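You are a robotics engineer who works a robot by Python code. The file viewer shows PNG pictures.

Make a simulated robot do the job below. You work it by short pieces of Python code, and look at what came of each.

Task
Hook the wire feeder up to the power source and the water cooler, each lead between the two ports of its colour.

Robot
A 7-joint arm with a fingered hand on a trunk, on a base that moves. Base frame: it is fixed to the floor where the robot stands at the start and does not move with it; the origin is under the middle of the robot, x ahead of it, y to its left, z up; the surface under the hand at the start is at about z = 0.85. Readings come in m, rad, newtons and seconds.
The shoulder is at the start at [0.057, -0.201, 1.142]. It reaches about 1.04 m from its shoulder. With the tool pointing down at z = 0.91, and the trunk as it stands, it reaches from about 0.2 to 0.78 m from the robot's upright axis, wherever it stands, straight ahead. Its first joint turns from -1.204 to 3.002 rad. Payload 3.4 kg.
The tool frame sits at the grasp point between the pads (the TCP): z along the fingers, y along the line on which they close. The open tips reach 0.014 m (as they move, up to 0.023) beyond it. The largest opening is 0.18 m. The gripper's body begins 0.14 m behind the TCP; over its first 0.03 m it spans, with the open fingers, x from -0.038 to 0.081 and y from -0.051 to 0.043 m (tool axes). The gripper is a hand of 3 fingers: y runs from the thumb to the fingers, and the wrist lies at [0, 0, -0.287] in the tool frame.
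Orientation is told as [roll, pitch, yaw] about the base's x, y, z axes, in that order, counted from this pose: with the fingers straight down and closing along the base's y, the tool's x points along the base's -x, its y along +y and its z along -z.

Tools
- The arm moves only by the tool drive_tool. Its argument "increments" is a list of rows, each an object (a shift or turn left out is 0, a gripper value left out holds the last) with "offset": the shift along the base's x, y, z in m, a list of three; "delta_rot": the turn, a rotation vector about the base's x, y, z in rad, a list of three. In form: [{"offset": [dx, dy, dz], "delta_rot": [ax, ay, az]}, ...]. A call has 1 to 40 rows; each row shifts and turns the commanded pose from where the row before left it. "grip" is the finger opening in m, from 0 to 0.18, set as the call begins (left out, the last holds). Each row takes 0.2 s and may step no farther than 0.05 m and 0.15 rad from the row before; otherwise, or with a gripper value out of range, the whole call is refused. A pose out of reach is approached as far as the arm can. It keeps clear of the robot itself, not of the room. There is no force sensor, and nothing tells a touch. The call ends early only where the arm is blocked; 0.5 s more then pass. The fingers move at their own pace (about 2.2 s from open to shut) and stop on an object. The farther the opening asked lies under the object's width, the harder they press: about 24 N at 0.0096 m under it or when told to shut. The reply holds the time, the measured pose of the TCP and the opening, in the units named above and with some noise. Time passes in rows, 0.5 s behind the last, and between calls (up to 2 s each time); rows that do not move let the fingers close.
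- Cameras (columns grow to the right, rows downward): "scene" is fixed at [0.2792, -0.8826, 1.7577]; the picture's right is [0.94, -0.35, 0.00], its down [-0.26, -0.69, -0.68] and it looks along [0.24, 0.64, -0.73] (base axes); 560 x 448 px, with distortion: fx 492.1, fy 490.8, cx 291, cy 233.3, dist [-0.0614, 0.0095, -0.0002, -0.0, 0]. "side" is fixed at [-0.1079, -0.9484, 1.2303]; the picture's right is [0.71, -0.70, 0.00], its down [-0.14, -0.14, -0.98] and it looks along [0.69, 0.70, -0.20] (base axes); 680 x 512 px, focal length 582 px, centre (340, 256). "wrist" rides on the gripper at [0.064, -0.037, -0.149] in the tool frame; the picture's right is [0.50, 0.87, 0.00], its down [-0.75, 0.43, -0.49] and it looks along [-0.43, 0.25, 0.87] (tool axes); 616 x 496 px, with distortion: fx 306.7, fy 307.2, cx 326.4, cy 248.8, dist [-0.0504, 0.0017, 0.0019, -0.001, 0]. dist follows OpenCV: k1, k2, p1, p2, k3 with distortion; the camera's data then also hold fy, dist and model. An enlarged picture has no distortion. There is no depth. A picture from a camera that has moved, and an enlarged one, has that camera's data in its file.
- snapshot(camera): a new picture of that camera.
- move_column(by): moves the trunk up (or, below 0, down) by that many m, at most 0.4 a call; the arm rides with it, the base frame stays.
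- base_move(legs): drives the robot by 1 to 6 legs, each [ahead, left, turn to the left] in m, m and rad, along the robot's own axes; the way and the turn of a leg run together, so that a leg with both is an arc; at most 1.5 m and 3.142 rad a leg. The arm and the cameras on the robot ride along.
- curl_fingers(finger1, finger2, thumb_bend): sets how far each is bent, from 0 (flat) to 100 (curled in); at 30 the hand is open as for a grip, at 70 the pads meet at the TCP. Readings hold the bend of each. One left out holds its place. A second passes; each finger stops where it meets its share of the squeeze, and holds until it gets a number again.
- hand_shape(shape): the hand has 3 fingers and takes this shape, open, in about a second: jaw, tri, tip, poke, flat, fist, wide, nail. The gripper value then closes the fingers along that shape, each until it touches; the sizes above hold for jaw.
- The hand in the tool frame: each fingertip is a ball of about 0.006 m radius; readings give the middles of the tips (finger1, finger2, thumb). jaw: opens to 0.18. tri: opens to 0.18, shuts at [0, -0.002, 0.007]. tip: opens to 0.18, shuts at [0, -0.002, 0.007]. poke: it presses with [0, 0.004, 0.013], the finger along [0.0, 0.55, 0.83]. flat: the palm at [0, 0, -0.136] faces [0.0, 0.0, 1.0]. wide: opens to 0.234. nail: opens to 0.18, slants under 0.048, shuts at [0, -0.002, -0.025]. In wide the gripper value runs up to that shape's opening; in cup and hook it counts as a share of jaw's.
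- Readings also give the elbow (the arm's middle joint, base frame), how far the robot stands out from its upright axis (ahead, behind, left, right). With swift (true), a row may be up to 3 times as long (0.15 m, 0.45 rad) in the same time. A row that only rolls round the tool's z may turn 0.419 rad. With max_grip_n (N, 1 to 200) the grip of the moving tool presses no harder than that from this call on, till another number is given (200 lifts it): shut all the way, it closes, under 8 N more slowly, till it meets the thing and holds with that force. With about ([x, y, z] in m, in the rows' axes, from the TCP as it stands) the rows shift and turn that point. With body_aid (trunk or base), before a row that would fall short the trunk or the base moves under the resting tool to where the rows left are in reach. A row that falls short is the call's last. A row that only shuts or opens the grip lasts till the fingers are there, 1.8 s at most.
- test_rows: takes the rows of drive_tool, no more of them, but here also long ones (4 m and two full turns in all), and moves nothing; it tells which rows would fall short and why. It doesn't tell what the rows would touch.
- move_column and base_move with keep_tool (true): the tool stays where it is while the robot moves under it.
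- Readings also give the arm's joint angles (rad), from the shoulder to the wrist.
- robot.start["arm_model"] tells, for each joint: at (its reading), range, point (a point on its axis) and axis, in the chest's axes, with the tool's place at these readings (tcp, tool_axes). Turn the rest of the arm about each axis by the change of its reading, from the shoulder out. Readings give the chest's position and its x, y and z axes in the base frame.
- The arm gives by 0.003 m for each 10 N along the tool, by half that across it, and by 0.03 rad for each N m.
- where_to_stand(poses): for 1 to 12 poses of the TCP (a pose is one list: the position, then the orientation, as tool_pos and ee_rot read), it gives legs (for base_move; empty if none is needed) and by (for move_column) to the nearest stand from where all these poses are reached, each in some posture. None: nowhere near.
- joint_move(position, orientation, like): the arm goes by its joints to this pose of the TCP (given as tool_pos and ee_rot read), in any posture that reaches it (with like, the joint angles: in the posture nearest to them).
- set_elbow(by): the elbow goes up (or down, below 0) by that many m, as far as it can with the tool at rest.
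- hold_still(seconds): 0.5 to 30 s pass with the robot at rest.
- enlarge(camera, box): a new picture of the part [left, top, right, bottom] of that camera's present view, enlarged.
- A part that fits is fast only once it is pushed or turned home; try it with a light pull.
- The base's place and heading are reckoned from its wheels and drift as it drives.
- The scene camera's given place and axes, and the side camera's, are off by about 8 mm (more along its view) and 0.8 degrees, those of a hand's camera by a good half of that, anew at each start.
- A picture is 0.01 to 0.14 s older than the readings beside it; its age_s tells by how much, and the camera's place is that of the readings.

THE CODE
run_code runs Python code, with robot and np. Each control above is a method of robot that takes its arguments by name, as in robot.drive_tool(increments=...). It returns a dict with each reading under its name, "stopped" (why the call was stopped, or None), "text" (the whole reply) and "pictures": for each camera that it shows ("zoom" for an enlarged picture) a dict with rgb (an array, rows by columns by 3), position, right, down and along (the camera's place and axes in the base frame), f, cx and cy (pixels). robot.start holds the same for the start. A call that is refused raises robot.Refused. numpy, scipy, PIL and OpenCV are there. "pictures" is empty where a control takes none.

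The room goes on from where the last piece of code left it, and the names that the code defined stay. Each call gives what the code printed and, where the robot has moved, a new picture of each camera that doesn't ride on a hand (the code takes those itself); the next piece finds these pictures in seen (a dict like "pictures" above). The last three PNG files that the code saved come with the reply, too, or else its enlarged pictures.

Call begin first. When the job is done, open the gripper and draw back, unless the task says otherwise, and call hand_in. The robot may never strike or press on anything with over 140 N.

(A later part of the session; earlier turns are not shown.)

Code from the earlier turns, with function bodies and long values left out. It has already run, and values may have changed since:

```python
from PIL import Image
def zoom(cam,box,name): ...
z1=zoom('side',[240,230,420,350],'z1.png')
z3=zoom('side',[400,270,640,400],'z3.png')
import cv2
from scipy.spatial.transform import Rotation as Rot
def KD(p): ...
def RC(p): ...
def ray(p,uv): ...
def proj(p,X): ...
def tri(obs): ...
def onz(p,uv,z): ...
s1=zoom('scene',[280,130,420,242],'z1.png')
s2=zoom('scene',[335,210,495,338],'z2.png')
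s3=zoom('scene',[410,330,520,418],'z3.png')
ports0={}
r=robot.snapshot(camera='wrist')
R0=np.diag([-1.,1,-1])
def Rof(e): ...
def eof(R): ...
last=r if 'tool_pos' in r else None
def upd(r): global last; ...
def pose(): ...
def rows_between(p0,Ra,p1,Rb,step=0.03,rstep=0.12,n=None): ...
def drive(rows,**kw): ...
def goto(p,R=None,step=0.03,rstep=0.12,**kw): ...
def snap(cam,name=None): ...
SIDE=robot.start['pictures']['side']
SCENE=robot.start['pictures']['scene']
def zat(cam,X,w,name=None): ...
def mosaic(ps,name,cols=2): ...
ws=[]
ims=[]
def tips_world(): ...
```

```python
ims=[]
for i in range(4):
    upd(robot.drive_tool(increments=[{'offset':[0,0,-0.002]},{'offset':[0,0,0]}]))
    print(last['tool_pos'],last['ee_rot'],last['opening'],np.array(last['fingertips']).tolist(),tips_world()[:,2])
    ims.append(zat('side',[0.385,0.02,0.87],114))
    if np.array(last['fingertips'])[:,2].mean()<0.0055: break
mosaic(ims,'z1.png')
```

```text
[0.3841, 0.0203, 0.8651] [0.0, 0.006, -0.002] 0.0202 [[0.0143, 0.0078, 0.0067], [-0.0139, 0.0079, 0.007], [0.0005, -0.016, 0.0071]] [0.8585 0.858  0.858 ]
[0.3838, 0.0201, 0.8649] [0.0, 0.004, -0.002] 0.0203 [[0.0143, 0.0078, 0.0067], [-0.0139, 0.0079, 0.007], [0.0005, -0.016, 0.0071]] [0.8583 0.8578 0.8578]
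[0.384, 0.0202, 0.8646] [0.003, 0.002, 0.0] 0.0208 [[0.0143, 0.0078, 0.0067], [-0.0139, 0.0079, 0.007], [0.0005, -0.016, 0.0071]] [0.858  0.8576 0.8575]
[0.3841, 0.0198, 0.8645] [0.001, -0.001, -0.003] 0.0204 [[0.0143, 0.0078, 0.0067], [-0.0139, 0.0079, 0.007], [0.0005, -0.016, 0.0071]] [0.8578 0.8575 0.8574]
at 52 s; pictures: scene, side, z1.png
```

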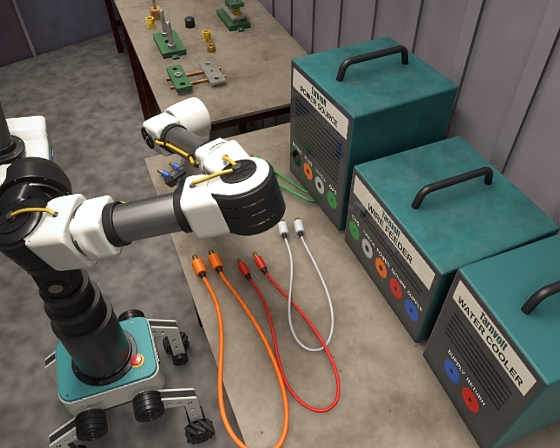

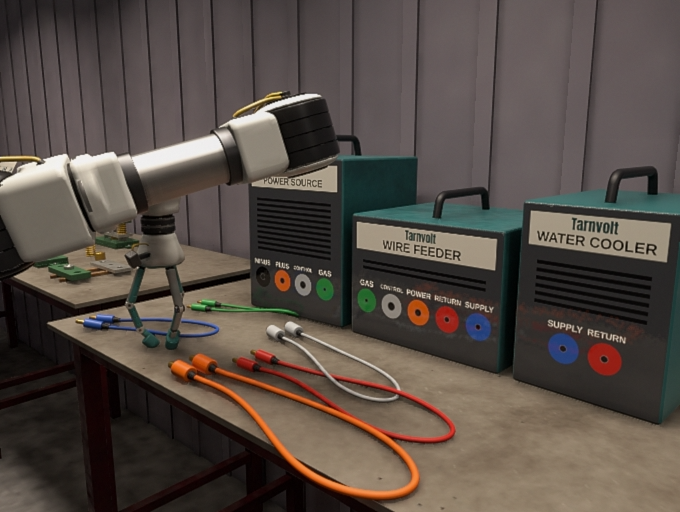

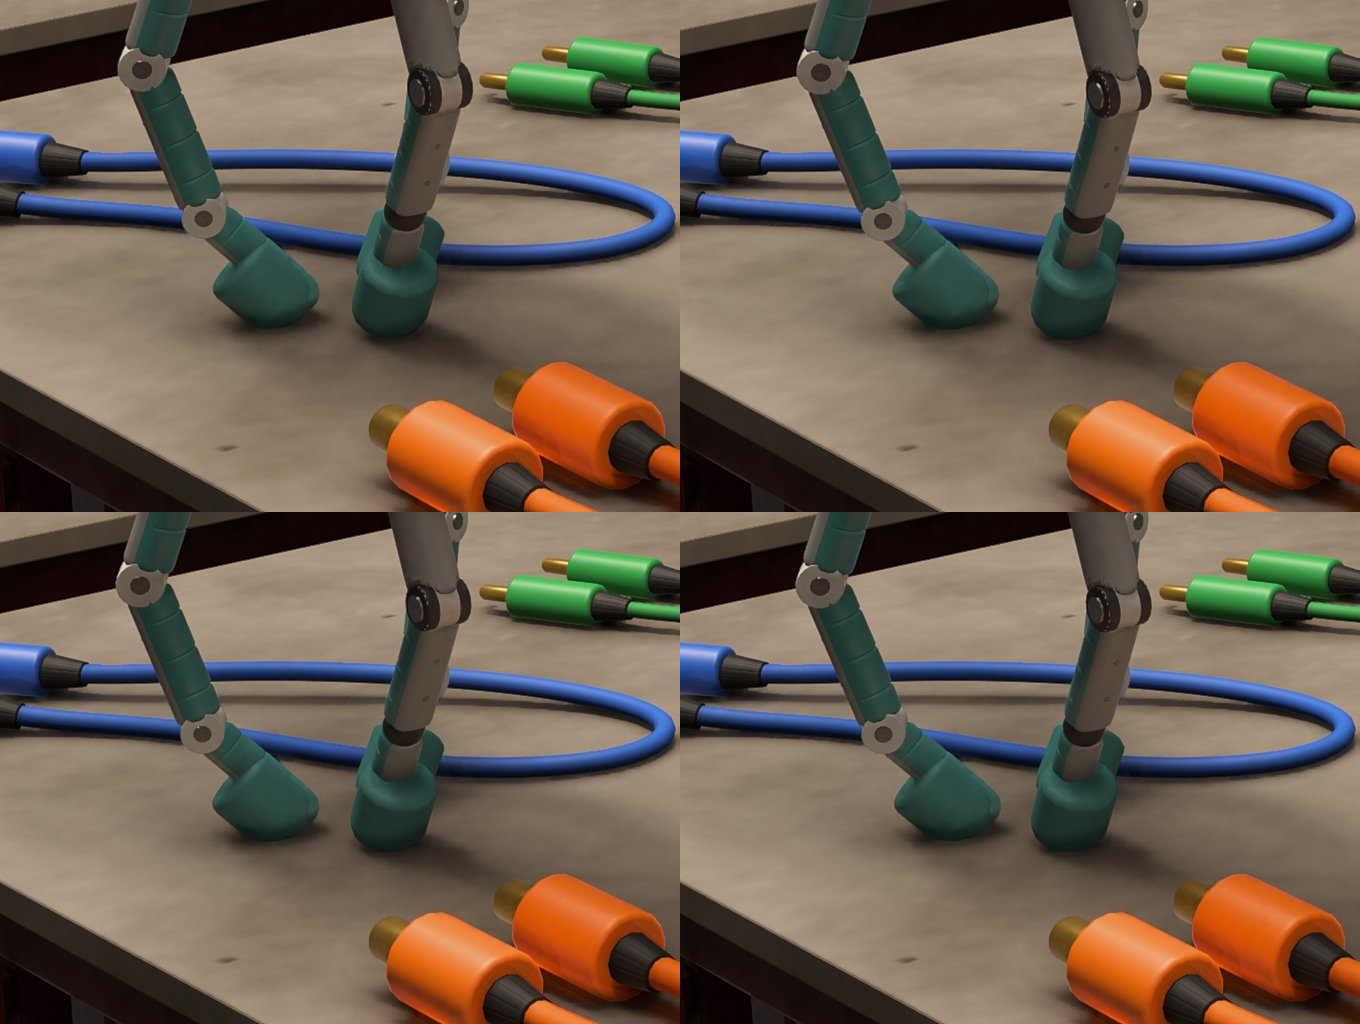

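```python
TZ=0.8508
upd(robot.drive_tool(increments=[{'offset':[0,0,0.01]},{'offset':[0,0,0.03]},{'offset':[0,0,0.04]},{'offset':[0,0,0.04]}]))
print(last['text'])
for f,t in [(69,50),(68.5,55),(70,60),(72,62),(67,58)]:
    upd(robot.curl_fingers(finger1=f,finger2=f,thumb_bend=t))
    print(f,t,last['bend'],last['opening'],last['fingertips'],last['shape'])
AM=robot.start['arm_model']
q0=np.array(AM['at']);QR=np.array(AM['range']);PT=np.array(AM['point']);AX=np.array(AM['axis']);AX/=np.linalg.norm(AX,axis=1)[:,None]
def chest(): return np.array(last['chest position']),np.array(last['chest axes']).T
def fk(q,ch=None):
    cp,cR=ch or chest()
    R=np.eye(3);t=np.zeros(3);pts=[]
    for i in range(7):
        pts.append(R@PT[i]+t)
        Ri=Rot.from_rotvec(AX[i]*(q[i]-q0[i])).as_matrix()
        t=t+R@(PT[i]-Ri@PT[i]);R=R@Ri
    p=R@np.array(AM['tcp'])+t;Rt=R@np.array(AM['tool_axes']).T
    return cp+cR@p,cR@Rt,np.array(pts)@cR.T+cp
p,R,pts=fk(last['joint angles']);print(p,last['tool_pos'],R,pts,last['elbow'])
P=[];E=[]
for i in range(8):
    upd(robot.hold_still(seconds=0.5));P.append(last['tool_pos']);E.append(last['ee_rot'])
print(np.array(P),np.array(E))
```

```text
time: 53.3
tool_pos: [0.3857, 0.021, 0.9776]
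ee_rot: [0.0, 0.006, 0.0]
opening: 0.021
shape: jaw
bend: [66.0, 66.0, 65.0]
fingertips: [[0.0143, 0.0078, 0.0067], [-0.0139, 0.0079, 0.007], [0.0003, -0.0175, 0.0076]]
joint angles: [2.189, 0.461, -1.559, 2.314, 2.042, -1.452, 0.257]
elbow: [0.3775, -0.3437, 1.2917]
joints allow a turn about the tool's z of: [3.316, -3.316]
trunk travel left (down, up): [-0.244, 0.299]
robot x, y, heading: [-0.0003, -0.0028, 0.001]
stands out: [0.464, 0.255, 0.237, 0.411]
chest position: [0.0457, -0.0036, 1.1313]
chest axes: [[0.9898, 0.0004, -0.1424], [0.0, 1.0, 0.0027], [0.1424, -0.0027, 0.9898]]
69 50 [69.0, 69.0, 50.0] 0.0407 [[0.0073, 0.0052, 0.0071], [-0.0063, 0.0038, 0.0064], [0.001, -0.0506, 0.0069]] fingers
68.5 55 [68.0, 68.0, 55.0] 0.0313 [[0.0091, 0.0049, 0.007], [-0.009, 0.0054, 0.0068], [0.0002, -0.0398, 0.0068]] fingers
70 60 [70.0, 70.0, 60.0] 0.0178 [[0.006, 0.0028, 0.0068], [-0.0051, 0.0027, 0.0068], [-0.0006, -0.0296, 0.0079]] fingers
72 62 [71.0, 71.0, 62.0] 0.0109 [[0.005, 0.0009, 0.0054], [-0.0048, 0.0013, 0.0048], [0.0007, -0.025, 0.007]] fingers
67 58 [67.0, 67.0, 57.0] 0.0288 [[0.0119, 0.0067, 0.0069], [-0.0113, 0.0056, 0.0066], [0.0009, -0.0364, 0.0074]] fingers
[0.3811 0.0213 0.9794] [0.3854, 0.021, 0.9776] [[-1.      0.0008  0.    ]
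 [ 0.0008  1.     -0.0023]
 [-0.     -0.0024 -1.    ]] [[ 0.0605 -0.1281  1.1293]
 [ 0.0605 -0.203   1.1292]
 [ 0.1523 -0.2542  1.1768]
 [ 0.379  -0.3449  1.2951]
 [ 0.3776 -0.2268  1.2959]
 [ 0.381   0.022   1.2666]
 [ 0.381   0.0218  1.2116]] [0.3775, -0.3437, 1.2917]
[[0.3854 0.021  0.9776]
 [0.3854 0.0211 0.9776]
 [0.3854 0.0211 0.9776]
 [0.3854 0.0211 0.9776]
 [0.3854 0.021  0.9776]
 [0.3854 0.021  0.9776]
 [0.3854 0.021  0.9776]
 [0.3854 0.021  0.9776]] [[0.    0.006 0.   ]
 [0.    0.006 0.   ]
 [0.    0.006 0.   ]
 [0.    0.006 0.   ]
 [0.    0.006 0.   ]
 [0.    0.006 0.   ]
 [0.    0.006 0.   ]
 [0.    0.006 0.   ]]
at 62 s; pictures: scene, side
```

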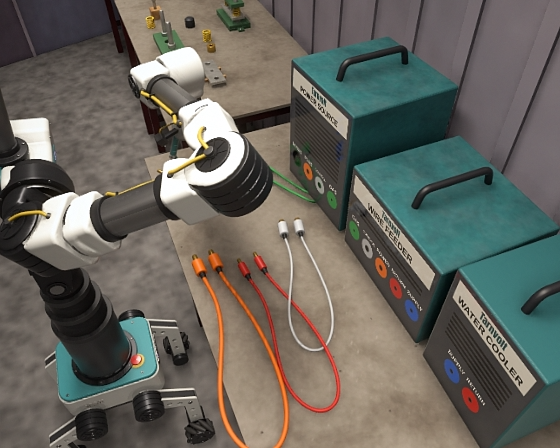

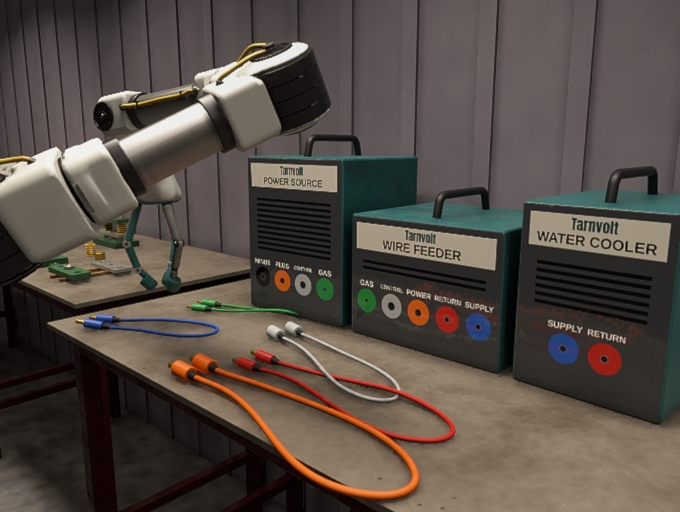

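```python
from scipy.optimize import least_squares
def Rg(psi,th,s=1):
    psi=np.radians(psi);th=np.radians(th)
    a=np.array([np.cos(psi),np.sin(psi),0]);Z=np.array([0,0,1.])
    z=np.sin(th)*a-np.cos(th)*Z;x=s*(np.cos(th)*a+np.sin(th)*Z)
    return np.column_stack([x,np.cross(z,x),z])
def ik(p,R,qs,w=0.002,ch=None,ez=None):
    def f(q):
        pp,RR,pts=fk(q,ch)
        return np.r_[pp-p,0.3*Rot.from_matrix(RR@R.T).as_rotvec(),w*(q-qs),[] if ez is None else [0.2*(pts[3][2]-ez)]]
    s=least_squares(f,np.clip(qs,QR[:,0]+.03,QR[:,1]-.03),bounds=(QR[:,0]+.02,QR[:,1]-.02))
    return s.x,np.linalg.norm(s.fun[:6]),fk(s.x,ch)[2]
qn=np.array(last['joint angles'])
for s in(1,-1):
  for nm,p,psi in [('Pg',[0.66,-0.094,0.925],7),('Po',[0.65,0.027,0.925],7),('Fb',[0.68,-0.447,0.925],3),('Cr',[0.68,-0.653,0.925],0),('green',[0.56,0.185,0.865],114),('blue',[0.33,0.225,0.865],133),('orange',[0.335,-0.13,0.865],95),('white',[0.56,-0.09,0.865],80)]:
    for ez in(1.3,1.05):
        best=None
        for qs in([2.1,0.4,-1.5,2,2,-1.4,0],[1,1,0,1.8,0,1,0],[0.5,1,0,1.8,1.5,-1,2],[0.5,1,0,1.8,1.5,-1,-2]):
            q,e,pts=ik(np.array(p),Rg(psi,38,s),np.array(qs,float),ez=ez)
            if q[5]<0 and (best is None or e<best[1]): best=(q,e,pts)
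        if best: print(s,nm,best[0].round(2),'%.4f'%best[1],best[2][3].round(2))
```

```text
1 Pg [ 2.36  0.63 -2.39  2.24  0.95 -0.89 -2.98] 0.0011 [ 0.33 -0.41  1.31]
1 Pg [ 1.41  0.75 -1.29  2.22  0.81 -1.56  2.82] 0.0001 [ 0.35 -0.44  1.05]
1 Po [ 2.24  0.38 -2.18  2.15  1.04 -1.04 -2.86] 0.0000 [ 0.39 -0.32  1.3 ]
1 Po [ 1.47  0.45 -1.38  2.12  0.76 -1.68  2.98] 0.0001 [ 0.41 -0.34  1.05]
1 Fb [ 2.55  1.3  -2.55  1.99  1.27 -0.81  2.3 ] 0.0049 [ 0.16 -0.57  1.2 ]
1 Fb [ 0.87  1.27 -0.58  1.99  1.09 -1.24  2.12] 0.0000 [ 0.17 -0.57  1.05]
1 Cr [ 2.55  1.33 -2.55  1.48  1.73 -0.79  1.63] 0.0054 [ 0.15 -0.57  1.19]
1 Cr [ 0.8   1.27 -0.34  1.5   1.28 -1.22  1.61] 0.0000 [ 0.16 -0.57  1.05]
1 green [ 2.14  0.09 -2.18  1.45  2.84 -0.81  0.24] 0.0014 [ 0.42 -0.21  1.27]
1 green [ 1.48  0.29 -1.29  1.58  1.8  -1.3   0.81] 0.0000 [ 0.43 -0.28  1.05]
1 blue [ 2.2   0.07 -2.02  1.98  2.62 -0.59  0.44] 0.0000 [ 0.41 -0.2   1.3 ]
1 blue [ 1.49  0.26 -1.41  2.07  1.78 -1.19  1.  ] 0.0000 [ 0.43 -0.27  1.05]
1 orange [ 2.58  1.28 -2.55  2.49  2.17 -0.84  0.7 ] 0.0328 [ 0.16 -0.57  1.21]
1 orange [ 0.71  1.38 -0.56  2.49  1.98 -1.2   0.85] 0.0354 [ 0.13 -0.58  1.07]
1 white [ 2.42  0.77 -2.51  2.07  2.45 -0.47  0.71] 0.0000 [ 0.3  -0.46  1.3 ]
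1 white [ 1.28  1.04 -1.12  2.14  1.67 -1.13  1.18] 0.0000 [ 0.27 -0.52  1.05]
-1 Pg [ 2.34  0.64 -2.36  2.24  0.96 -0.91  0.13] 0.0001 [ 0.33 -0.42  1.3 ]
-1 Pg [ 1.42  0.75 -1.3   2.22  0.81 -1.56 -0.32] 0.0000 [ 0.35 -0.44  1.05]
-1 Po [ 2.24  0.37 -2.19  2.15  1.04 -1.04  0.28] 0.0000 [ 0.39 -0.32  1.3 ]
-1 Po [ 1.47  0.45 -1.38  2.12  0.77 -1.68 -0.16] 0.0000 [ 0.41 -0.34  1.05]
-1 Fb [ 2.55  1.3  -2.55  1.99  1.27 -0.81 -0.84] 0.0049 [ 0.16 -0.57  1.2 ]
-1 Fb [ 0.87  1.27 -0.58  1.99  1.09 -1.24 -1.02] 0.0000 [ 0.17 -0.57  1.05]
-1 Cr [ 2.55  1.33 -2.55  1.48  1.73 -0.79 -1.51] 0.0054 [ 0.15 -0.57  1.19]
-1 Cr [ 0.79  1.27 -0.34  1.5   1.28 -1.22 -1.54] 0.0000 [ 0.16 -0.57  1.05]
-1 green [ 2.14  0.09 -2.18  1.45  2.84 -0.81 -2.9 ] 0.0014 [ 0.42 -0.21  1.27]
-1 green [ 1.47  0.29 -1.28  1.58  1.79 -1.3  -2.33] 0.0000 [ 0.43 -0.28  1.05]
-1 blue [ 2.2   0.08 -2.01  1.98  2.61 -0.59 -2.69] 0.0001 [ 0.41 -0.2   1.3 ]
-1 blue [ 1.48  0.26 -1.41  2.07  1.77 -1.2  -2.14] 0.0000 [ 0.43 -0.27  1.05]
-1 orange [ 2.58  1.28 -2.55  2.49  2.17 -0.84 -2.44] 0.0327 [ 0.16 -0.57  1.21]
-1 orange [ 0.7   1.38 -0.56  2.49  1.98 -1.2  -2.29] 0.0353 [ 0.13 -0.58  1.07]
-1 white [ 2.42  0.77 -2.5   2.07  2.44 -0.47 -2.42] 0.0001 [ 0.3  -0.46  1.3 ]
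-1 white [ 1.28  1.04 -1.12  2.14  1.67 -1.13 -1.96] 0.0000 [ 0.27 -0.52  1.05]
at 62 s; pictures: none, as the robot has not moved
```

```python
upd(robot.move_column(by=0.2));print(last['text'])
s=1
for nm,p,psi in [('Pg',[0.66,-0.094,0.925],7),('Po',[0.65,0.027,0.925],7),('Fb',[0.68,-0.447,0.925],3),('Cr',[0.68,-0.653,0.925],0),('green',[0.59,0.2,0.865],114),('blue',[0.33,0.225,0.865],133),('orange',[0.335,-0.13,0.865],95),('white',[0.56,-0.09,0.865],80)]:
    for ez in(1.35,1.2,1.08):
        best=None
        for qs in([1.4,0.7,-1.3,2,1,-1.4,2],[1.4,0.7,-1.3,2,2,-1.4,1]):
            q,e,pts=ik(np.array(p),Rg(psi,38,s),np.array(qs,float),ez=ez)
            if q[5]<0 and (best is None or e<best[1]): best=(q,e,pts)
        if best: print(s,nm,best[0].round(2),'%.4f'%best[1],best[2][3].round(2))
```

```text
time: 65.0
tool_pos: [0.3853, 0.0194, 1.1786]
ee_rot: [-0.001, 0.001, -0.002]
opening: 0.0288
shape: fingers
bend: [67.0, 67.0, 57.0]
fingertips: [[0.0119, 0.0067, 0.0069], [-0.0107, 0.0075, 0.0072], [0.0009, -0.0364, 0.0074]]
joint angles: [1.747, 0.445, -1.323, 2.229, 1.89, -1.728, 0.257]
elbow: [0.3766, -0.3409, 1.4019]
trunk travel left (down, up): [-0.438, 0.104]
robot x, y, heading: [-0.0002, -0.0028, 0.001]
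stands out: [0.454, 0.255, 0.237, 0.413]
chest position: [0.0056, -0.0034, 1.333]
chest axes: [[1.0, 0.0, -0.0091], [0.0, 1.0, 0.0028], [0.0091, -0.0028, 1.0]]
1 Pg [ 1.28  0.72 -1.79  1.92  0.54 -1.08  2.98] 0.0101 [ 0.32 -0.43  1.24]
1 Pg [ 1.14  0.71 -1.65  1.92  0.47 -1.15  2.94] 0.0000 [ 0.3  -0.43  1.2 ]
1 Pg [ 0.69  0.57 -1.06  1.9   0.33 -1.35  2.55] 0.0000 [ 0.25 -0.38  1.08]
1 Po [ 1.16  0.44 -1.65  1.82  0.51 -1.29  2.98] 0.0131 [ 0.35 -0.34  1.18]
1 Po [ 1.1   0.43 -1.6   1.82  0.44 -1.32  2.98] 0.0026 [ 0.34 -0.33  1.16]
1 Po [ 0.8   0.34 -1.24  1.79  0.27 -1.44  2.71] 0.0000 [ 0.29 -0.3   1.08]
1 Fb [ 1.8   1.12 -2.49  1.7   0.7  -0.37  2.8 ] 0.0001 [ 0.21 -0.54  1.35]
1 Fb [ 0.68  1.14 -0.96  1.71  0.84 -0.82  2.18] 0.0000 [ 0.15 -0.54  1.2 ]
1 Fb [ 0.35  0.78 -0.27  1.69  0.69 -1.16  1.82] 0.0000 [ 0.14 -0.47  1.08]
1 Cr [ 1.79  1.1  -2.46  1.19  2.13 -0.32  1.36] 0.0000 [ 0.22 -0.54  1.35]
1 Cr [ 0.67  1.12 -0.7   1.21  1.27 -0.81  1.5 ] 0.0000 [ 0.16 -0.54  1.2 ]
1 Cr [ 0.6   0.59  0.28  1.13  0.61 -1.29  1.09] 0.0005 [ 0.22 -0.42  1.09]
1 green [ 1.52 -0.15 -2.27  0.77  2.84 -0.94 -0.04] 0.0043 [ 0.4  -0.12  1.29]
1 green [ 1.22  0.01 -1.49  0.89  1.89 -1.15  0.28] 0.0001 [ 0.38 -0.18  1.2 ]
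1 green [ 0.86 -0.22 -0.54  0.88  0.92 -1.6   0.2 ] 0.0025 [ 0.32 -0.1   1.11]
1 blue [ 1.67 -0.04 -2.22  1.69  2.45 -0.5   0.26] 0.0001 [ 0.4  -0.16  1.35]
1 blue [ 1.24  0.2  -1.76  1.76  1.71 -0.92  0.65] 0.0000 [ 0.38 -0.25  1.2 ]
1 blue [ 0.84  0.19 -1.32  1.76  1.39 -1.34  0.64] 0.0000 [ 0.31 -0.24  1.08]
1 orange [ 1.77  1.1  -2.55  2.31  1.59 -0.36  0.78] 0.0002 [ 0.21 -0.54  1.34]
1 orange [ 0.46  1.23 -1.04  2.31  1.44 -0.89  0.74] 0.0001 [ 0.1  -0.56  1.2 ]
1 orange [-0.06  0.89 -0.34  2.31  1.32 -1.34  0.66] 0.0001 [ 0.03 -0.49  1.08]
1 white [ 1.7   0.7  -2.32  1.75  2.26 -0.35  0.58] 0.0001 [ 0.33 -0.43  1.35]
1 white [ 1.04  0.89 -1.44  1.8   1.57 -0.8   0.91] 0.0000 [ 0.25 -0.48  1.2 ]
1 white [ 0.55  0.7  -0.73  1.79  1.3  -1.22  0.84] 0.0000 [ 0.2  -0.43  1.08]
at 65 s; pictures: scene, side
```

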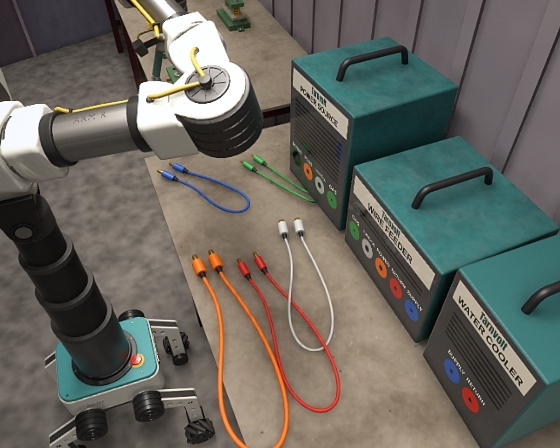

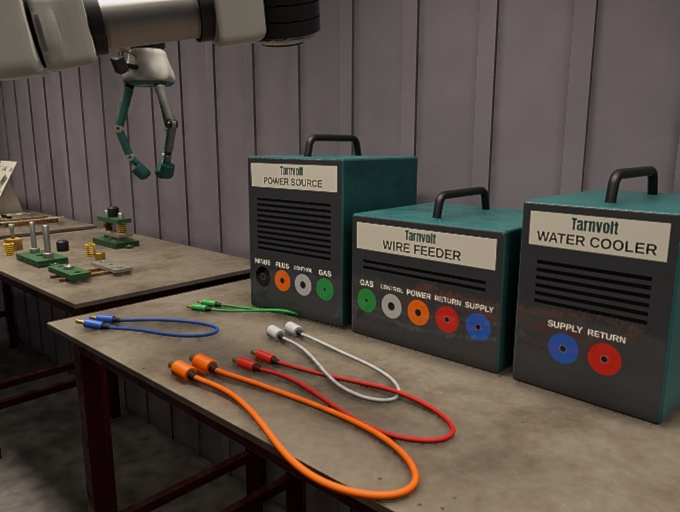

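```python
upd(robot.hand_shape(shape='jaw'))
goto([0.45,-0.05,1.08],Rg(90,38))
print(last['joint angles'],last['elbow'])
upd(robot.set_elbow(by=1.15-last['elbow'][2]));print(last['text'])
w=snap('wrist','w.png')
```

```text
at [ 0.4498 -0.051   1.0781] err [-0.0002 -0.001  -0.0019] rot err 0.004 open 0.1794
[1.351, 1.061, -1.34, 2.292, 1.759, -1.054, 1.162] [0.2346, -0.5206, 1.2927]
time: 71.1
tool_pos: [0.4488, -0.0513, 1.0787]
ee_rot: [-0.007, 0.665, -1.576]
opening: 0.1794
shape: jaw
bend: [30.0, 30.0, 30.0]
fingertips: [[0.083, 0.048, 0.0066], [-0.0841, 0.0482, 0.0072], [-0.0002, -0.096, 0.0071]]
joint angles: [0.766, 0.843, -0.644, 2.295, 1.588, -1.47, 1.201]
elbow: [0.2277, -0.4763, 1.1549]
trunk travel left (down, up): [-0.438, 0.104]
robot x, y, heading: [-0.0001, -0.0028, 0.001]
stands out: [0.506, 0.255, 0.237, 0.563]
chest position: [0.0051, -0.0059, 1.3336]
chest axes: [[1.0, 0.0, -0.0084], [0.0001, 1.0, 0.0043], [0.0084, -0.0043, 1.0]]
at 71 s; pictures: scene, side, w.png
```

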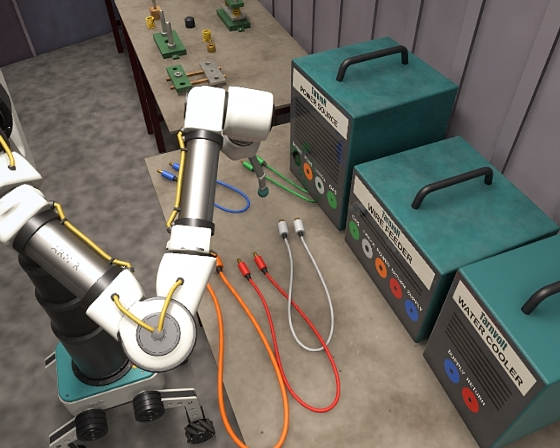

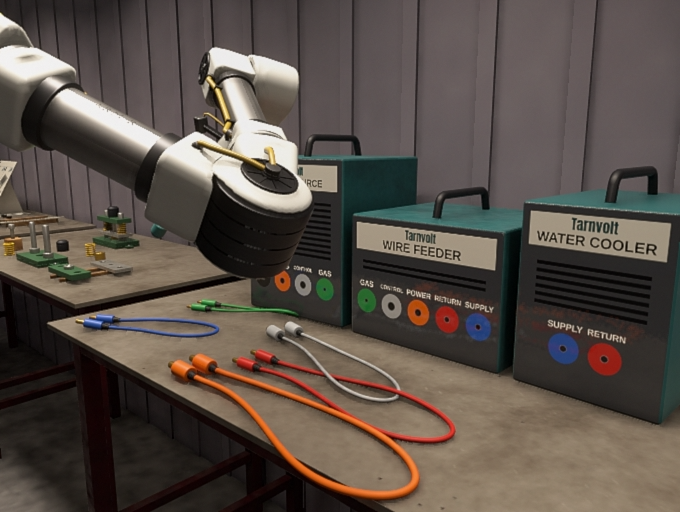

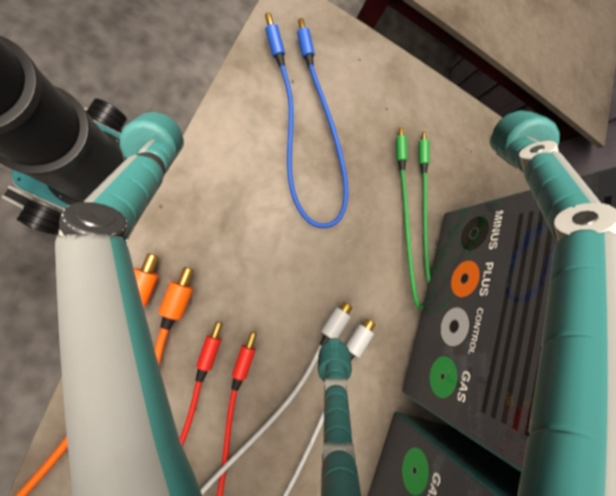

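```python
from scipy.ndimage import map_coordinates, gaussian_filter1d
YAW={'P':7.0,'F':2.8,'C':0.8}
ports={k:v.copy() for k,v in ports0.items() if k!='P_black'}
def axes(k):
    y=np.radians(YAW[k[0]]);return np.array([np.cos(y),np.sin(y),0]),np.array([-np.sin(y),np.cos(y),0]),np.array([0,0,1.])
def sample(p,X):
    sh=X.shape[:-1];uv=proj(p,X.reshape(-1,3));im=p['rgb'].astype(float)
    out=np.stack([map_coordinates(im[...,c],[uv[:,1]-0.5,uv[:,0]-0.5],order=1,cval=np.nan) for c in range(3)],-1)
    return out.reshape(*sh,3)
def rectify(p,k,half=0.04,n=200,C=None):
    a,l,u=axes(k);s=np.linspace(-half,half,n);C=ports[k] if C is None else C
    X=C-s[None,:,None]*l-s[:,None,None]*u
    return sample(p,X)
def cmask(im,col):
    im=np.nan_to_num(im);r,g,b=im[...,0],im[...,1],im[...,2]
    return {'green':g-np.maximum(r,b),'blue':b-np.maximum(r,g),'red':r-np.maximum(g,b),'orange':r-b,'white':np.minimum(np.minimum(r,g),b)}[col]
def fitdisc(p,k,R=0.0245,C=None,search=0.02):
    a,l,u=axes(k);col=k.split('_')[1];C=(ports[k] if C is None else C).copy()
    n=181;half=0.045;m=cmask(rectify(p,k,half,n,C),col);ds=2*half/(n-1)
    yy,xx=np.mgrid[-56:57,-56:57]*ds;rr=np.hypot(xx,yy)
    ker=((rr<R)&(rr>R-.006)).astype(float);ker/=ker.sum();k2=((rr>R)&(rr<R+.003)).astype(float);ker-=k2/k2.sum()
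    sc=cv2.filter2D(m,-1,ker,borderType=cv2.BORDER_REPLICATE);g=np.linspace(-half,half,n)
    sc[np.hypot(*np.meshgrid(g,g))>search]=-1e9
    i,j=np.unravel_index(sc.argmax(),sc.shape);C=C-g[j]*l-g[i]*u
    for it,wd in enumerate((0.004,0.002)):
        ang=np.linspace(0,2*np.pi,180,endpoint=False);rs=np.linspace(R-wd,R+wd,81)
        d=np.cos(ang)[:,None]*l+np.sin(ang)[:,None]*u
        S=sample(p,C+d[:,None,:]*rs[None,:,None]);ok=~np.isnan(S).any((1,2));m=cmask(S,col)
        gr=-gaussian_filter1d(m,3,axis=1,order=1);idx=gr.argmax(1);st=gr.max(1)
        ok&=(idx>3)&(idx<77)&(st>0.35*np.percentile(st,75))
        if ok.sum()<40: return None
        xy=np.c_[np.cos(ang),np.sin(ang)][ok]*rs[idx[ok]][:,None]
        s=least_squares(lambda v:np.hypot(xy[:,0]-v[0],xy[:,1]-v[1])-v[2],[0,0,R],loss='cauchy',f_scale=0.0002)
        C=C+s.x[0]*l+s.x[1]*u;R=s.x[2];inl=(abs(s.fun)<0.0004).sum()
    return dict(C=C,uv=proj(p,C),R=R,inl=int(inl))
OBS=[]
for cam,lst in (('side',[z1,z3]),('scene',[s1,s2,s3])):
    for p in lst:
        for k in ports:
            u_,v_=proj(p,ports[k]);H,W=p['rgb'].shape[:2]
            if 40<u_<W-40 and 45<v_<H-45:
                f=fitdisc(p,k)
                if f: print(cam,k,f['uv'],'%.4f'%f['R'],f['inl']);OBS.append((cam,k,p,f['uv'],f['inl']))
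goto([0.50,-0.10,1.02],Rg(40,45))
print(last['joint angles'],last['elbow'])
w=snap('wrist','w.png')
for k in ['P_orange','P_white','P_green','F_green','F_white']:
    f=fitdisc(w,k);print(k,proj(w,ports[k]),f)
```

```text
side P_orange [160.501  220.6611] 0.0234 179
side P_white [238.0895 236.6969] 0.0233 180
side P_green [320.4615 253.8183] 0.0234 177
side F_green [478.2392 295.2254] 0.0234 180
side F_white [572.0533 317.5334] 0.0234 180
side F_orange [ 51.4145 192.8332] 0.0234 180
side F_red [132.9354 212.281 ] 0.0233 180
side F_blue [221.2824 233.3985] 0.0233 171
side C_blue [462.2243 294.6483] 0.0233 173
side C_red [579.1285 324.9178] 0.0232 180
scene P_orange [112.6775 165.8563] 0.0235 127
scene P_white [158.4951 220.5958] 0.0235 128
scene P_green [206.8196 278.3646] 0.0235 136
scene F_green [67.0717 70.9785] 0.0234 140
scene F_white [111.5847 133.0164] 0.0234 149
scene F_orange [159.1705 199.2549] 0.0234 156
scene F_red [210.175  270.2456] 0.0233 155
scene F_blue [265.0125 346.5911] 0.0233 127
scene C_blue [209.3491 204.2733] 0.0232 175
scene C_red [303.9042 348.9168] 0.0232 177
at [ 0.4991 -0.0991  1.0232] err [-0.0009  0.0009  0.0032] rot err 0.004 open 0.1794
[0.302, 0.873, -0.627, 2.503, 0.648, -1.244, 1.997] [0.1245, -0.484, 1.0894]
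P_orange [377.581   87.4385] {'C': array([0.6748, 0.015 , 0.9229]), 'uv': array([382.016 ,  98.6595]), 'R': np.float64(0.023870181860843283), 'inl': 153}
P_white [407.5055 135.4479] {'C': array([ 0.6821, -0.0462,  0.9226]), 'uv': array([411.8704, 147.0415]), 'R': np.float64(0.024028295914985762), 'inl': 165}
P_green [436.6481 183.6213] {'C': array([ 0.6894, -0.1072,  0.9224]), 'uv': array([441.1068, 195.2484]), 'R': np.float64(0.023860766860283777), 'inl': 151}
F_green [483.1695 273.3226] {'C': array([ 0.6959, -0.218 ,  0.9208]), 'uv': array([487.402, 284.071]), 'R': np.float64(0.023512186651220134), 'inl': 121}
F_white [508.361  321.7319] {'C': array([ 0.6987, -0.2788,  0.9208]), 'uv': array([511.7314, 331.8313]), 'R': np.float64(0.023711129204663377), 'inl': 131}
at 73 s; pictures: scene, side, w.png
```

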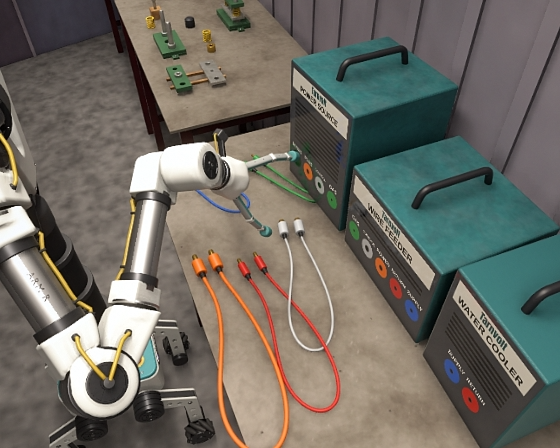

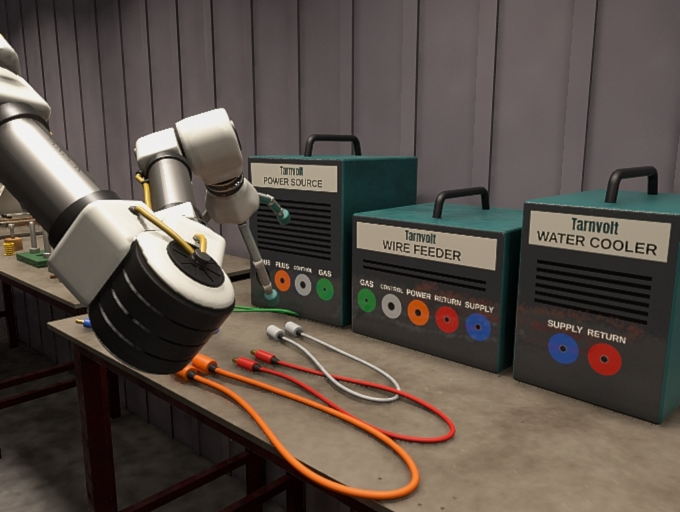

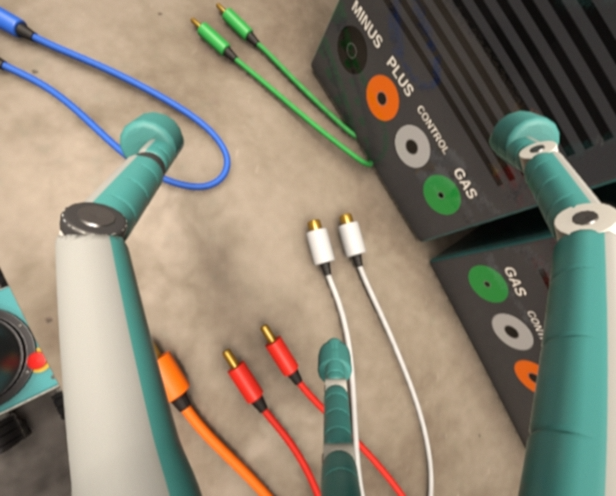

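```python
for k in ports: ports[k]=ports[k]+[0.001,-0.012,-0.003]
def zw(X,w,W=None,name=None,cal=True):
    P=W or snap('wrist')
    H,Wd=P['rgb'].shape[:2];u,v=proj(P,X);h=w*H/Wd
    l=int(round(min(max(u-w/2,0),Wd-w)));t=int(round(min(max(v-h/2,0),H-h)))
    p=robot.enlarge(camera='wrist',box=[l,t,l+int(w),t+int(round(h))])['pictures']['zoom']
    if name: Image.fromarray(p['rgb']).save(name)
    return p
VIEWS=[]
def collect():
    upd(robot.hold_still(seconds=0.5))
    W=snap('wrist');got=[]
    for k in ports:
        u,v=proj(W,ports[k]);dep=(ports[k]-W['position'])@W['along']
        if dep>0.05 and 30<u<586 and 30<v<466:
            f=fitdisc(W,k,R=0.0235)
            if not f or f['inl']<100: continue
            p=zw(f['C'],112,W);f=fitdisc(p,k,R=f['R'],C=f['C'],search=0.004)
            if f and f['inl']>120:
                OBS.append(('wrist',k,p,f['uv'],f['inl']));got.append((k,f['inl']))
    VIEWS.append(W);print(got)
collect()
for p,psi,th in [([0.55,-0.04,0.99],12,38),([0.57,-0.12,0.98],20,52),([0.57,-0.22,0.99],5,38),([0.575,-0.35,0.98],0,52),([0.575,-0.42,0.99],10,38)]:
    r=goto(p,Rg(psi,th));print(last['joint angles'],last['elbow'])
    if r['stopped'] or last['elbow'][2]<1.0: break
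    collect()
mosaic(VIEWS,'z1.png',3)
```

```text
[('P_orange', 180), ('P_white', 180), ('P_green', 180), ('F_green', 180), ('F_white', 180)]
at [ 0.5492 -0.0394  0.9878] err [-0.0008  0.0006 -0.0022] rot err 0.005 open 0.1794
[0.478, 0.401, -0.899, 2.253, 0.173, -1.719, 2.398] [0.2063, -0.327, 1.0197]
[('P_orange', 180), ('P_white', 180), ('P_green', 180), ('F_green', 180)]
at [ 0.5716 -0.1245  0.9802] err [ 0.0016 -0.0045  0.0002] rot err 0.006 open 0.1794
[0.232, 0.735, -0.73, 2.302, 0.148, -1.136, 2.285] [0.1115, -0.4427, 1.0439]
[('P_orange', 180), ('P_white', 180), ('P_green', 180), ('F_green', 180), ('F_white', 180)]
at [ 0.5713 -0.2199  0.9902] err [0.0013 0.0001 0.0002] rot err 0.001 open 0.1794
[0.38, 0.791, -0.639, 2.309, 0.419, -1.517, 2.407] [0.1476, -0.4608, 1.0754]
[('P_green', 180), ('F_green', 180), ('F_white', 180), ('F_orange', 180), ('F_red', 180)]
at [ 0.5743 -0.3477  0.9807] err [-0.0007  0.0023  0.0007] rot err 0.004 open 0.1794
[-0.082, 1.005, -0.321, 2.258, 0.206, -1.0, 2.482] [0.0367, -0.5203, 1.117]
[('F_green', 180), ('F_white', 180), ('F_orange', 180), ('F_red', 180)]
at [ 0.5746 -0.4194  0.988 ] err [-0.0004  0.0006 -0.002 ] rot err 0.003 open 0.1794
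[0.038, 1.347, -0.295, 2.138, 0.888, -0.894, 2.154] [0.0555, -0.5762, 1.2363]
[('F_orange', 180), ('F_red', 180)]
at 85 s; pictures: scene, side, z1.png
```

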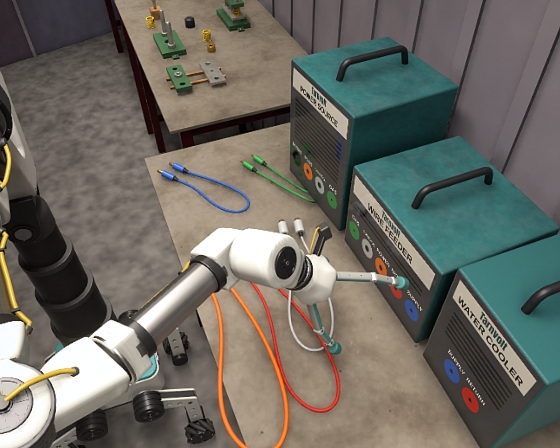

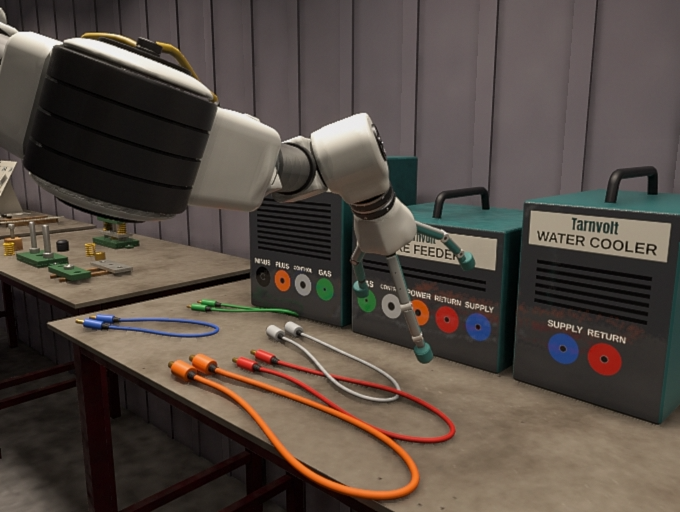

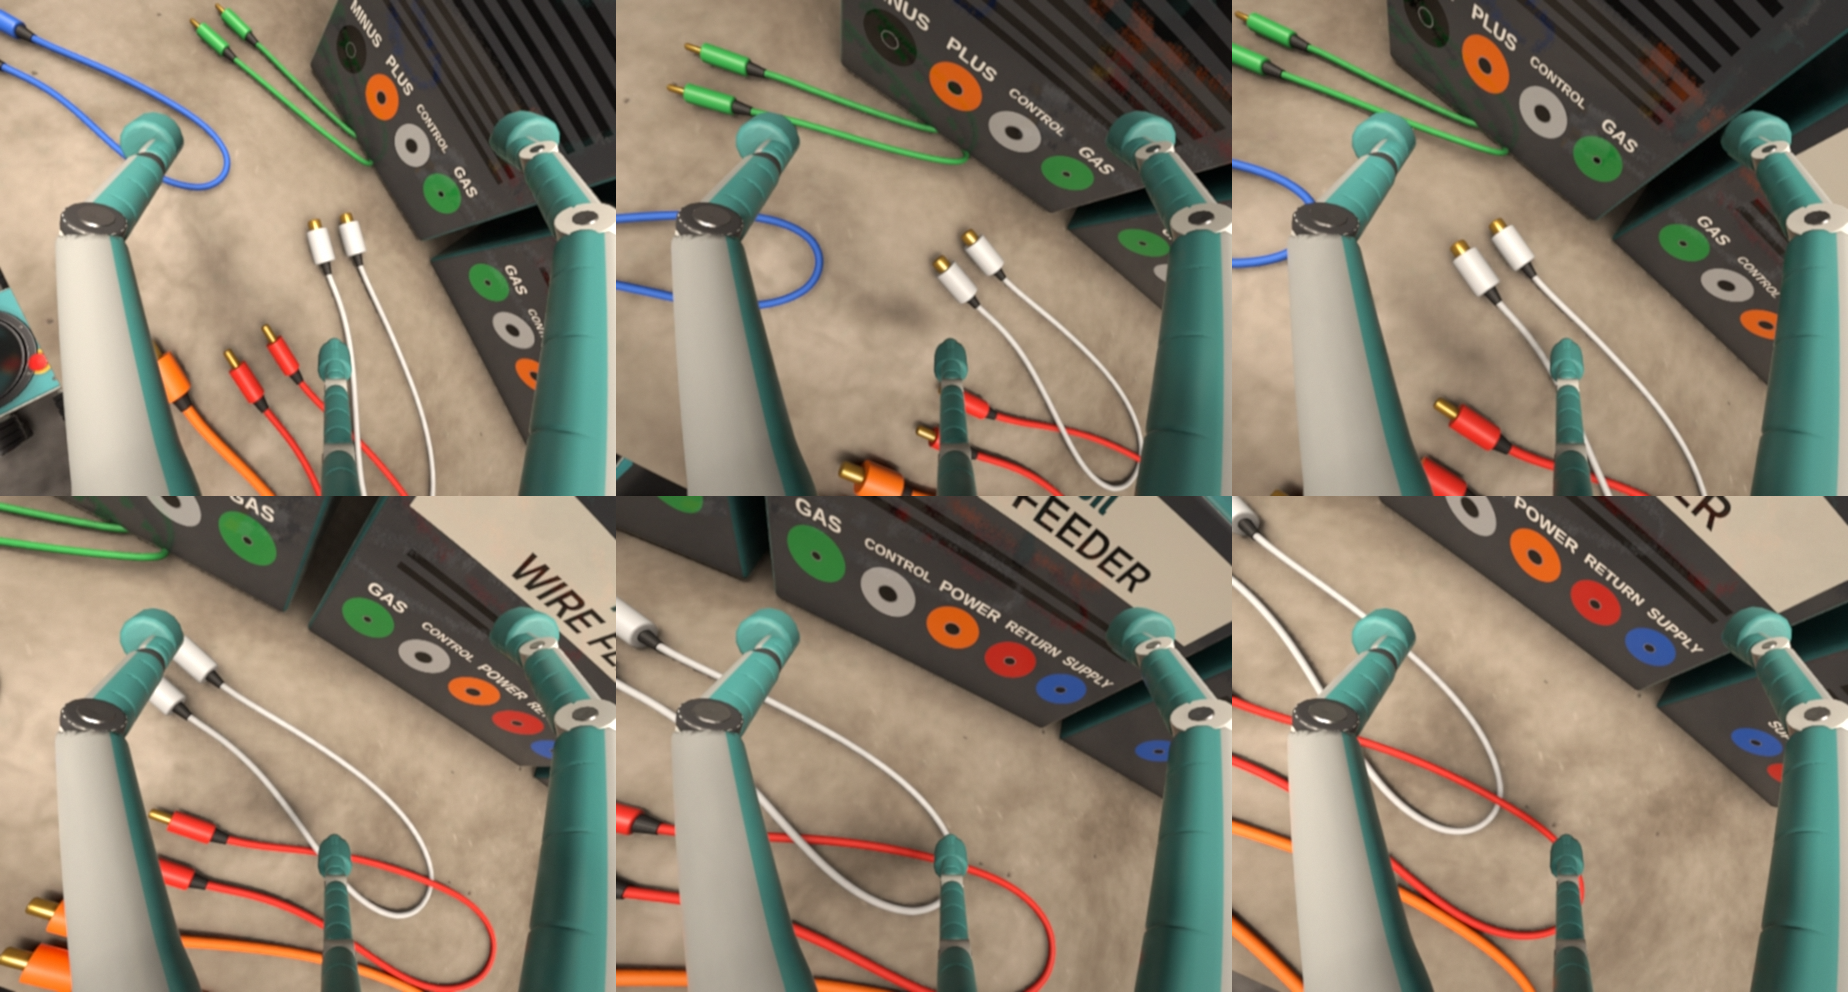

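```python
W=VIEWS[-1]
for k in['F_red','F_blue','C_blue']:
    print(k,proj(W,ports[k]),fitdisc(W,k,R=0.0235))
f=fitdisc(W,'F_blue',R=0.0235);p=zw(f['C'],112,W,'z1.png');print(fitdisc(p,'F_blue',R=f['R'],C=f['C'],search=0.004))
Image.fromarray(np.nan_to_num(rectify(W,'F_blue',0.045,400)).astype(np.uint8)).save('z2.png')
```

```text
F_red [365.7088 106.4144] {'C': array([ 0.7048, -0.3985,  0.9164]), 'uv': array([363.247, 108.119]), 'R': np.float64(0.0239783733096082), 'inl': 158}
F_blue [418.8332 149.737 ] {'C': array([ 0.7081, -0.4607,  0.9165]), 'uv': array([417.5667, 152.1244]), 'R': np.float64(0.02420588636609805), 'inl': 87}
C_blue [523.7654 245.4121] {'C': array([ 0.7087, -0.6064,  0.9189]), 'uv': array([523.1428, 246.3545]), 'R': np.float64(0.024264971442434995), 'inl': 81}
{'C': array([ 0.708 , -0.4605,  0.9167]), 'uv': array([300.2935, 254.5532]), 'R': np.float64(0.02386211657896509), 'inl': 180}
at 85 s; pictures: z1.png, z2.png
```

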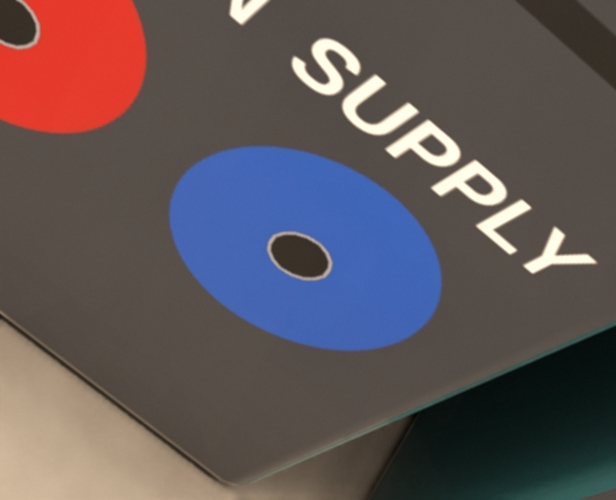

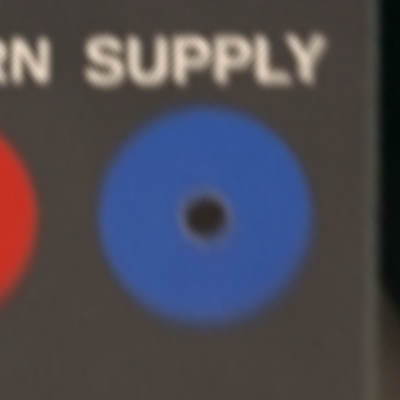

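```python
def collect():
    upd(robot.hold_still(seconds=0.5))
    W=snap('wrist');got=[]
    for k in ports:
        u,v=proj(W,ports[k]);dep=(ports[k]-W['position'])@W['along']
        if dep>0.05 and 30<u<586 and 30<v<466 and np.linalg.norm(ports[k]-W['position'])<0.5:
            f=fitdisc(W,k,R=0.0235)
            if not f or f['inl']<45: continue
            p=zw(f['C'],112,W);f=fitdisc(p,k,R=0.0236,C=f['C'],search=0.004)
            if f and f['inl']>140:
                OBS.append(('wrist',k,p,f['uv'],f['inl']));got.append((k,f['inl']))
    VIEWS.append(W);print(got)
n0=len(VIEWS);collect()
for p,psi,th in [([0.585,-0.53,0.99],0,38),([0.585,-0.63,0.985],-10,52),([0.57,-0.66,1.0],25,45),([0.56,-0.56,1.02],50,30),([0.56,-0.40,1.02],70,35),([0.54,-0.22,1.02],90,20),([0.54,-0.05,1.02],100,30)]:
    r=goto(p,Rg(psi,th));print(last['joint angles'],last['elbow'])
    if r['stopped'] or last['elbow'][2]<1.0: break
    collect()
mosaic(VIEWS[n0:],'z1.png',3)
```

```text
[('F_orange', 180), ('F_red', 180), ('F_blue', 180), ('C_blue', 179)]
at [ 0.5828 -0.5281  0.9939] err [-0.0022  0.0019  0.0039] rot err 0.003 open 0.1794
[-0.115, 1.499, -0.192, 1.981, 0.97, -0.738, 2.225] [0.0503, -0.586, 1.294]
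[('F_blue', 180), ('C_blue', 180), ('C_red', 180)]
at [ 0.5855 -0.629   0.9825] err [ 0.0005  0.001  -0.0025] rot err 0.005 open 0.1794
[-0.349, 1.138, 0.185, 1.84, 0.672, -0.665, 2.147] [-0.0058, -0.5545, 1.1734]
[('F_blue', 180), ('C_blue', 180), ('C_red', 180)]
at [ 0.5714 -0.6625  0.9973] err [ 0.0014 -0.0025 -0.0027] rot err 0.011 open 0.1794
[0.075, 1.384, -0.07, 1.344, 1.934, -0.935, 0.737] [0.0584, -0.5798, 1.2592]
[('C_blue', 180), ('C_red', 180)]
at [ 0.5586 -0.5574  1.0214] err [-0.0014  0.0026  0.0014] rot err 0.005 open 0.1794
[0.52, 1.265, -0.3, 1.466, 1.676, -1.428, 0.693] [0.1087, -0.5642, 1.2398]
[('F_red', 145), ('F_blue', 180), ('C_blue', 180), ('C_red', 180)]
at [ 0.5606 -0.4008  1.0221] err [ 0.0006 -0.0008  0.0021] rot err 0.004 open 0.1794
[0.56, 1.14, -0.335, 1.669, 1.717, -1.492, 0.63] [0.1381, -0.5451, 1.2059]
[('F_green', 180), ('F_white', 180), ('F_orange', 180), ('F_red', 180), ('F_blue', 180)]
at [ 0.54   -0.219   1.0209] err [0.     0.001  0.0009] rot err 0.003 open 0.1794
[0.822, 0.859, -0.641, 1.946, 1.456, -1.747, 0.852] [0.2306, -0.4795, 1.1678]
[('P_orange', 180), ('F_green', 180), ('F_white', 180), ('F_orange', 180), ('F_red', 180)]
at [ 0.5383 -0.0516  1.018 ] err [-0.0017 -0.0016 -0.002 ] rot err 0.007 open 0.1794
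[0.86, 0.592, -0.728, 1.894, 1.454, -1.686, 0.867] [0.2911, -0.397, 1.1315]
[('P_orange', 180), ('P_white', 180), ('P_green', 180)]
at 104 s; pictures: scene, side, z1.png
```

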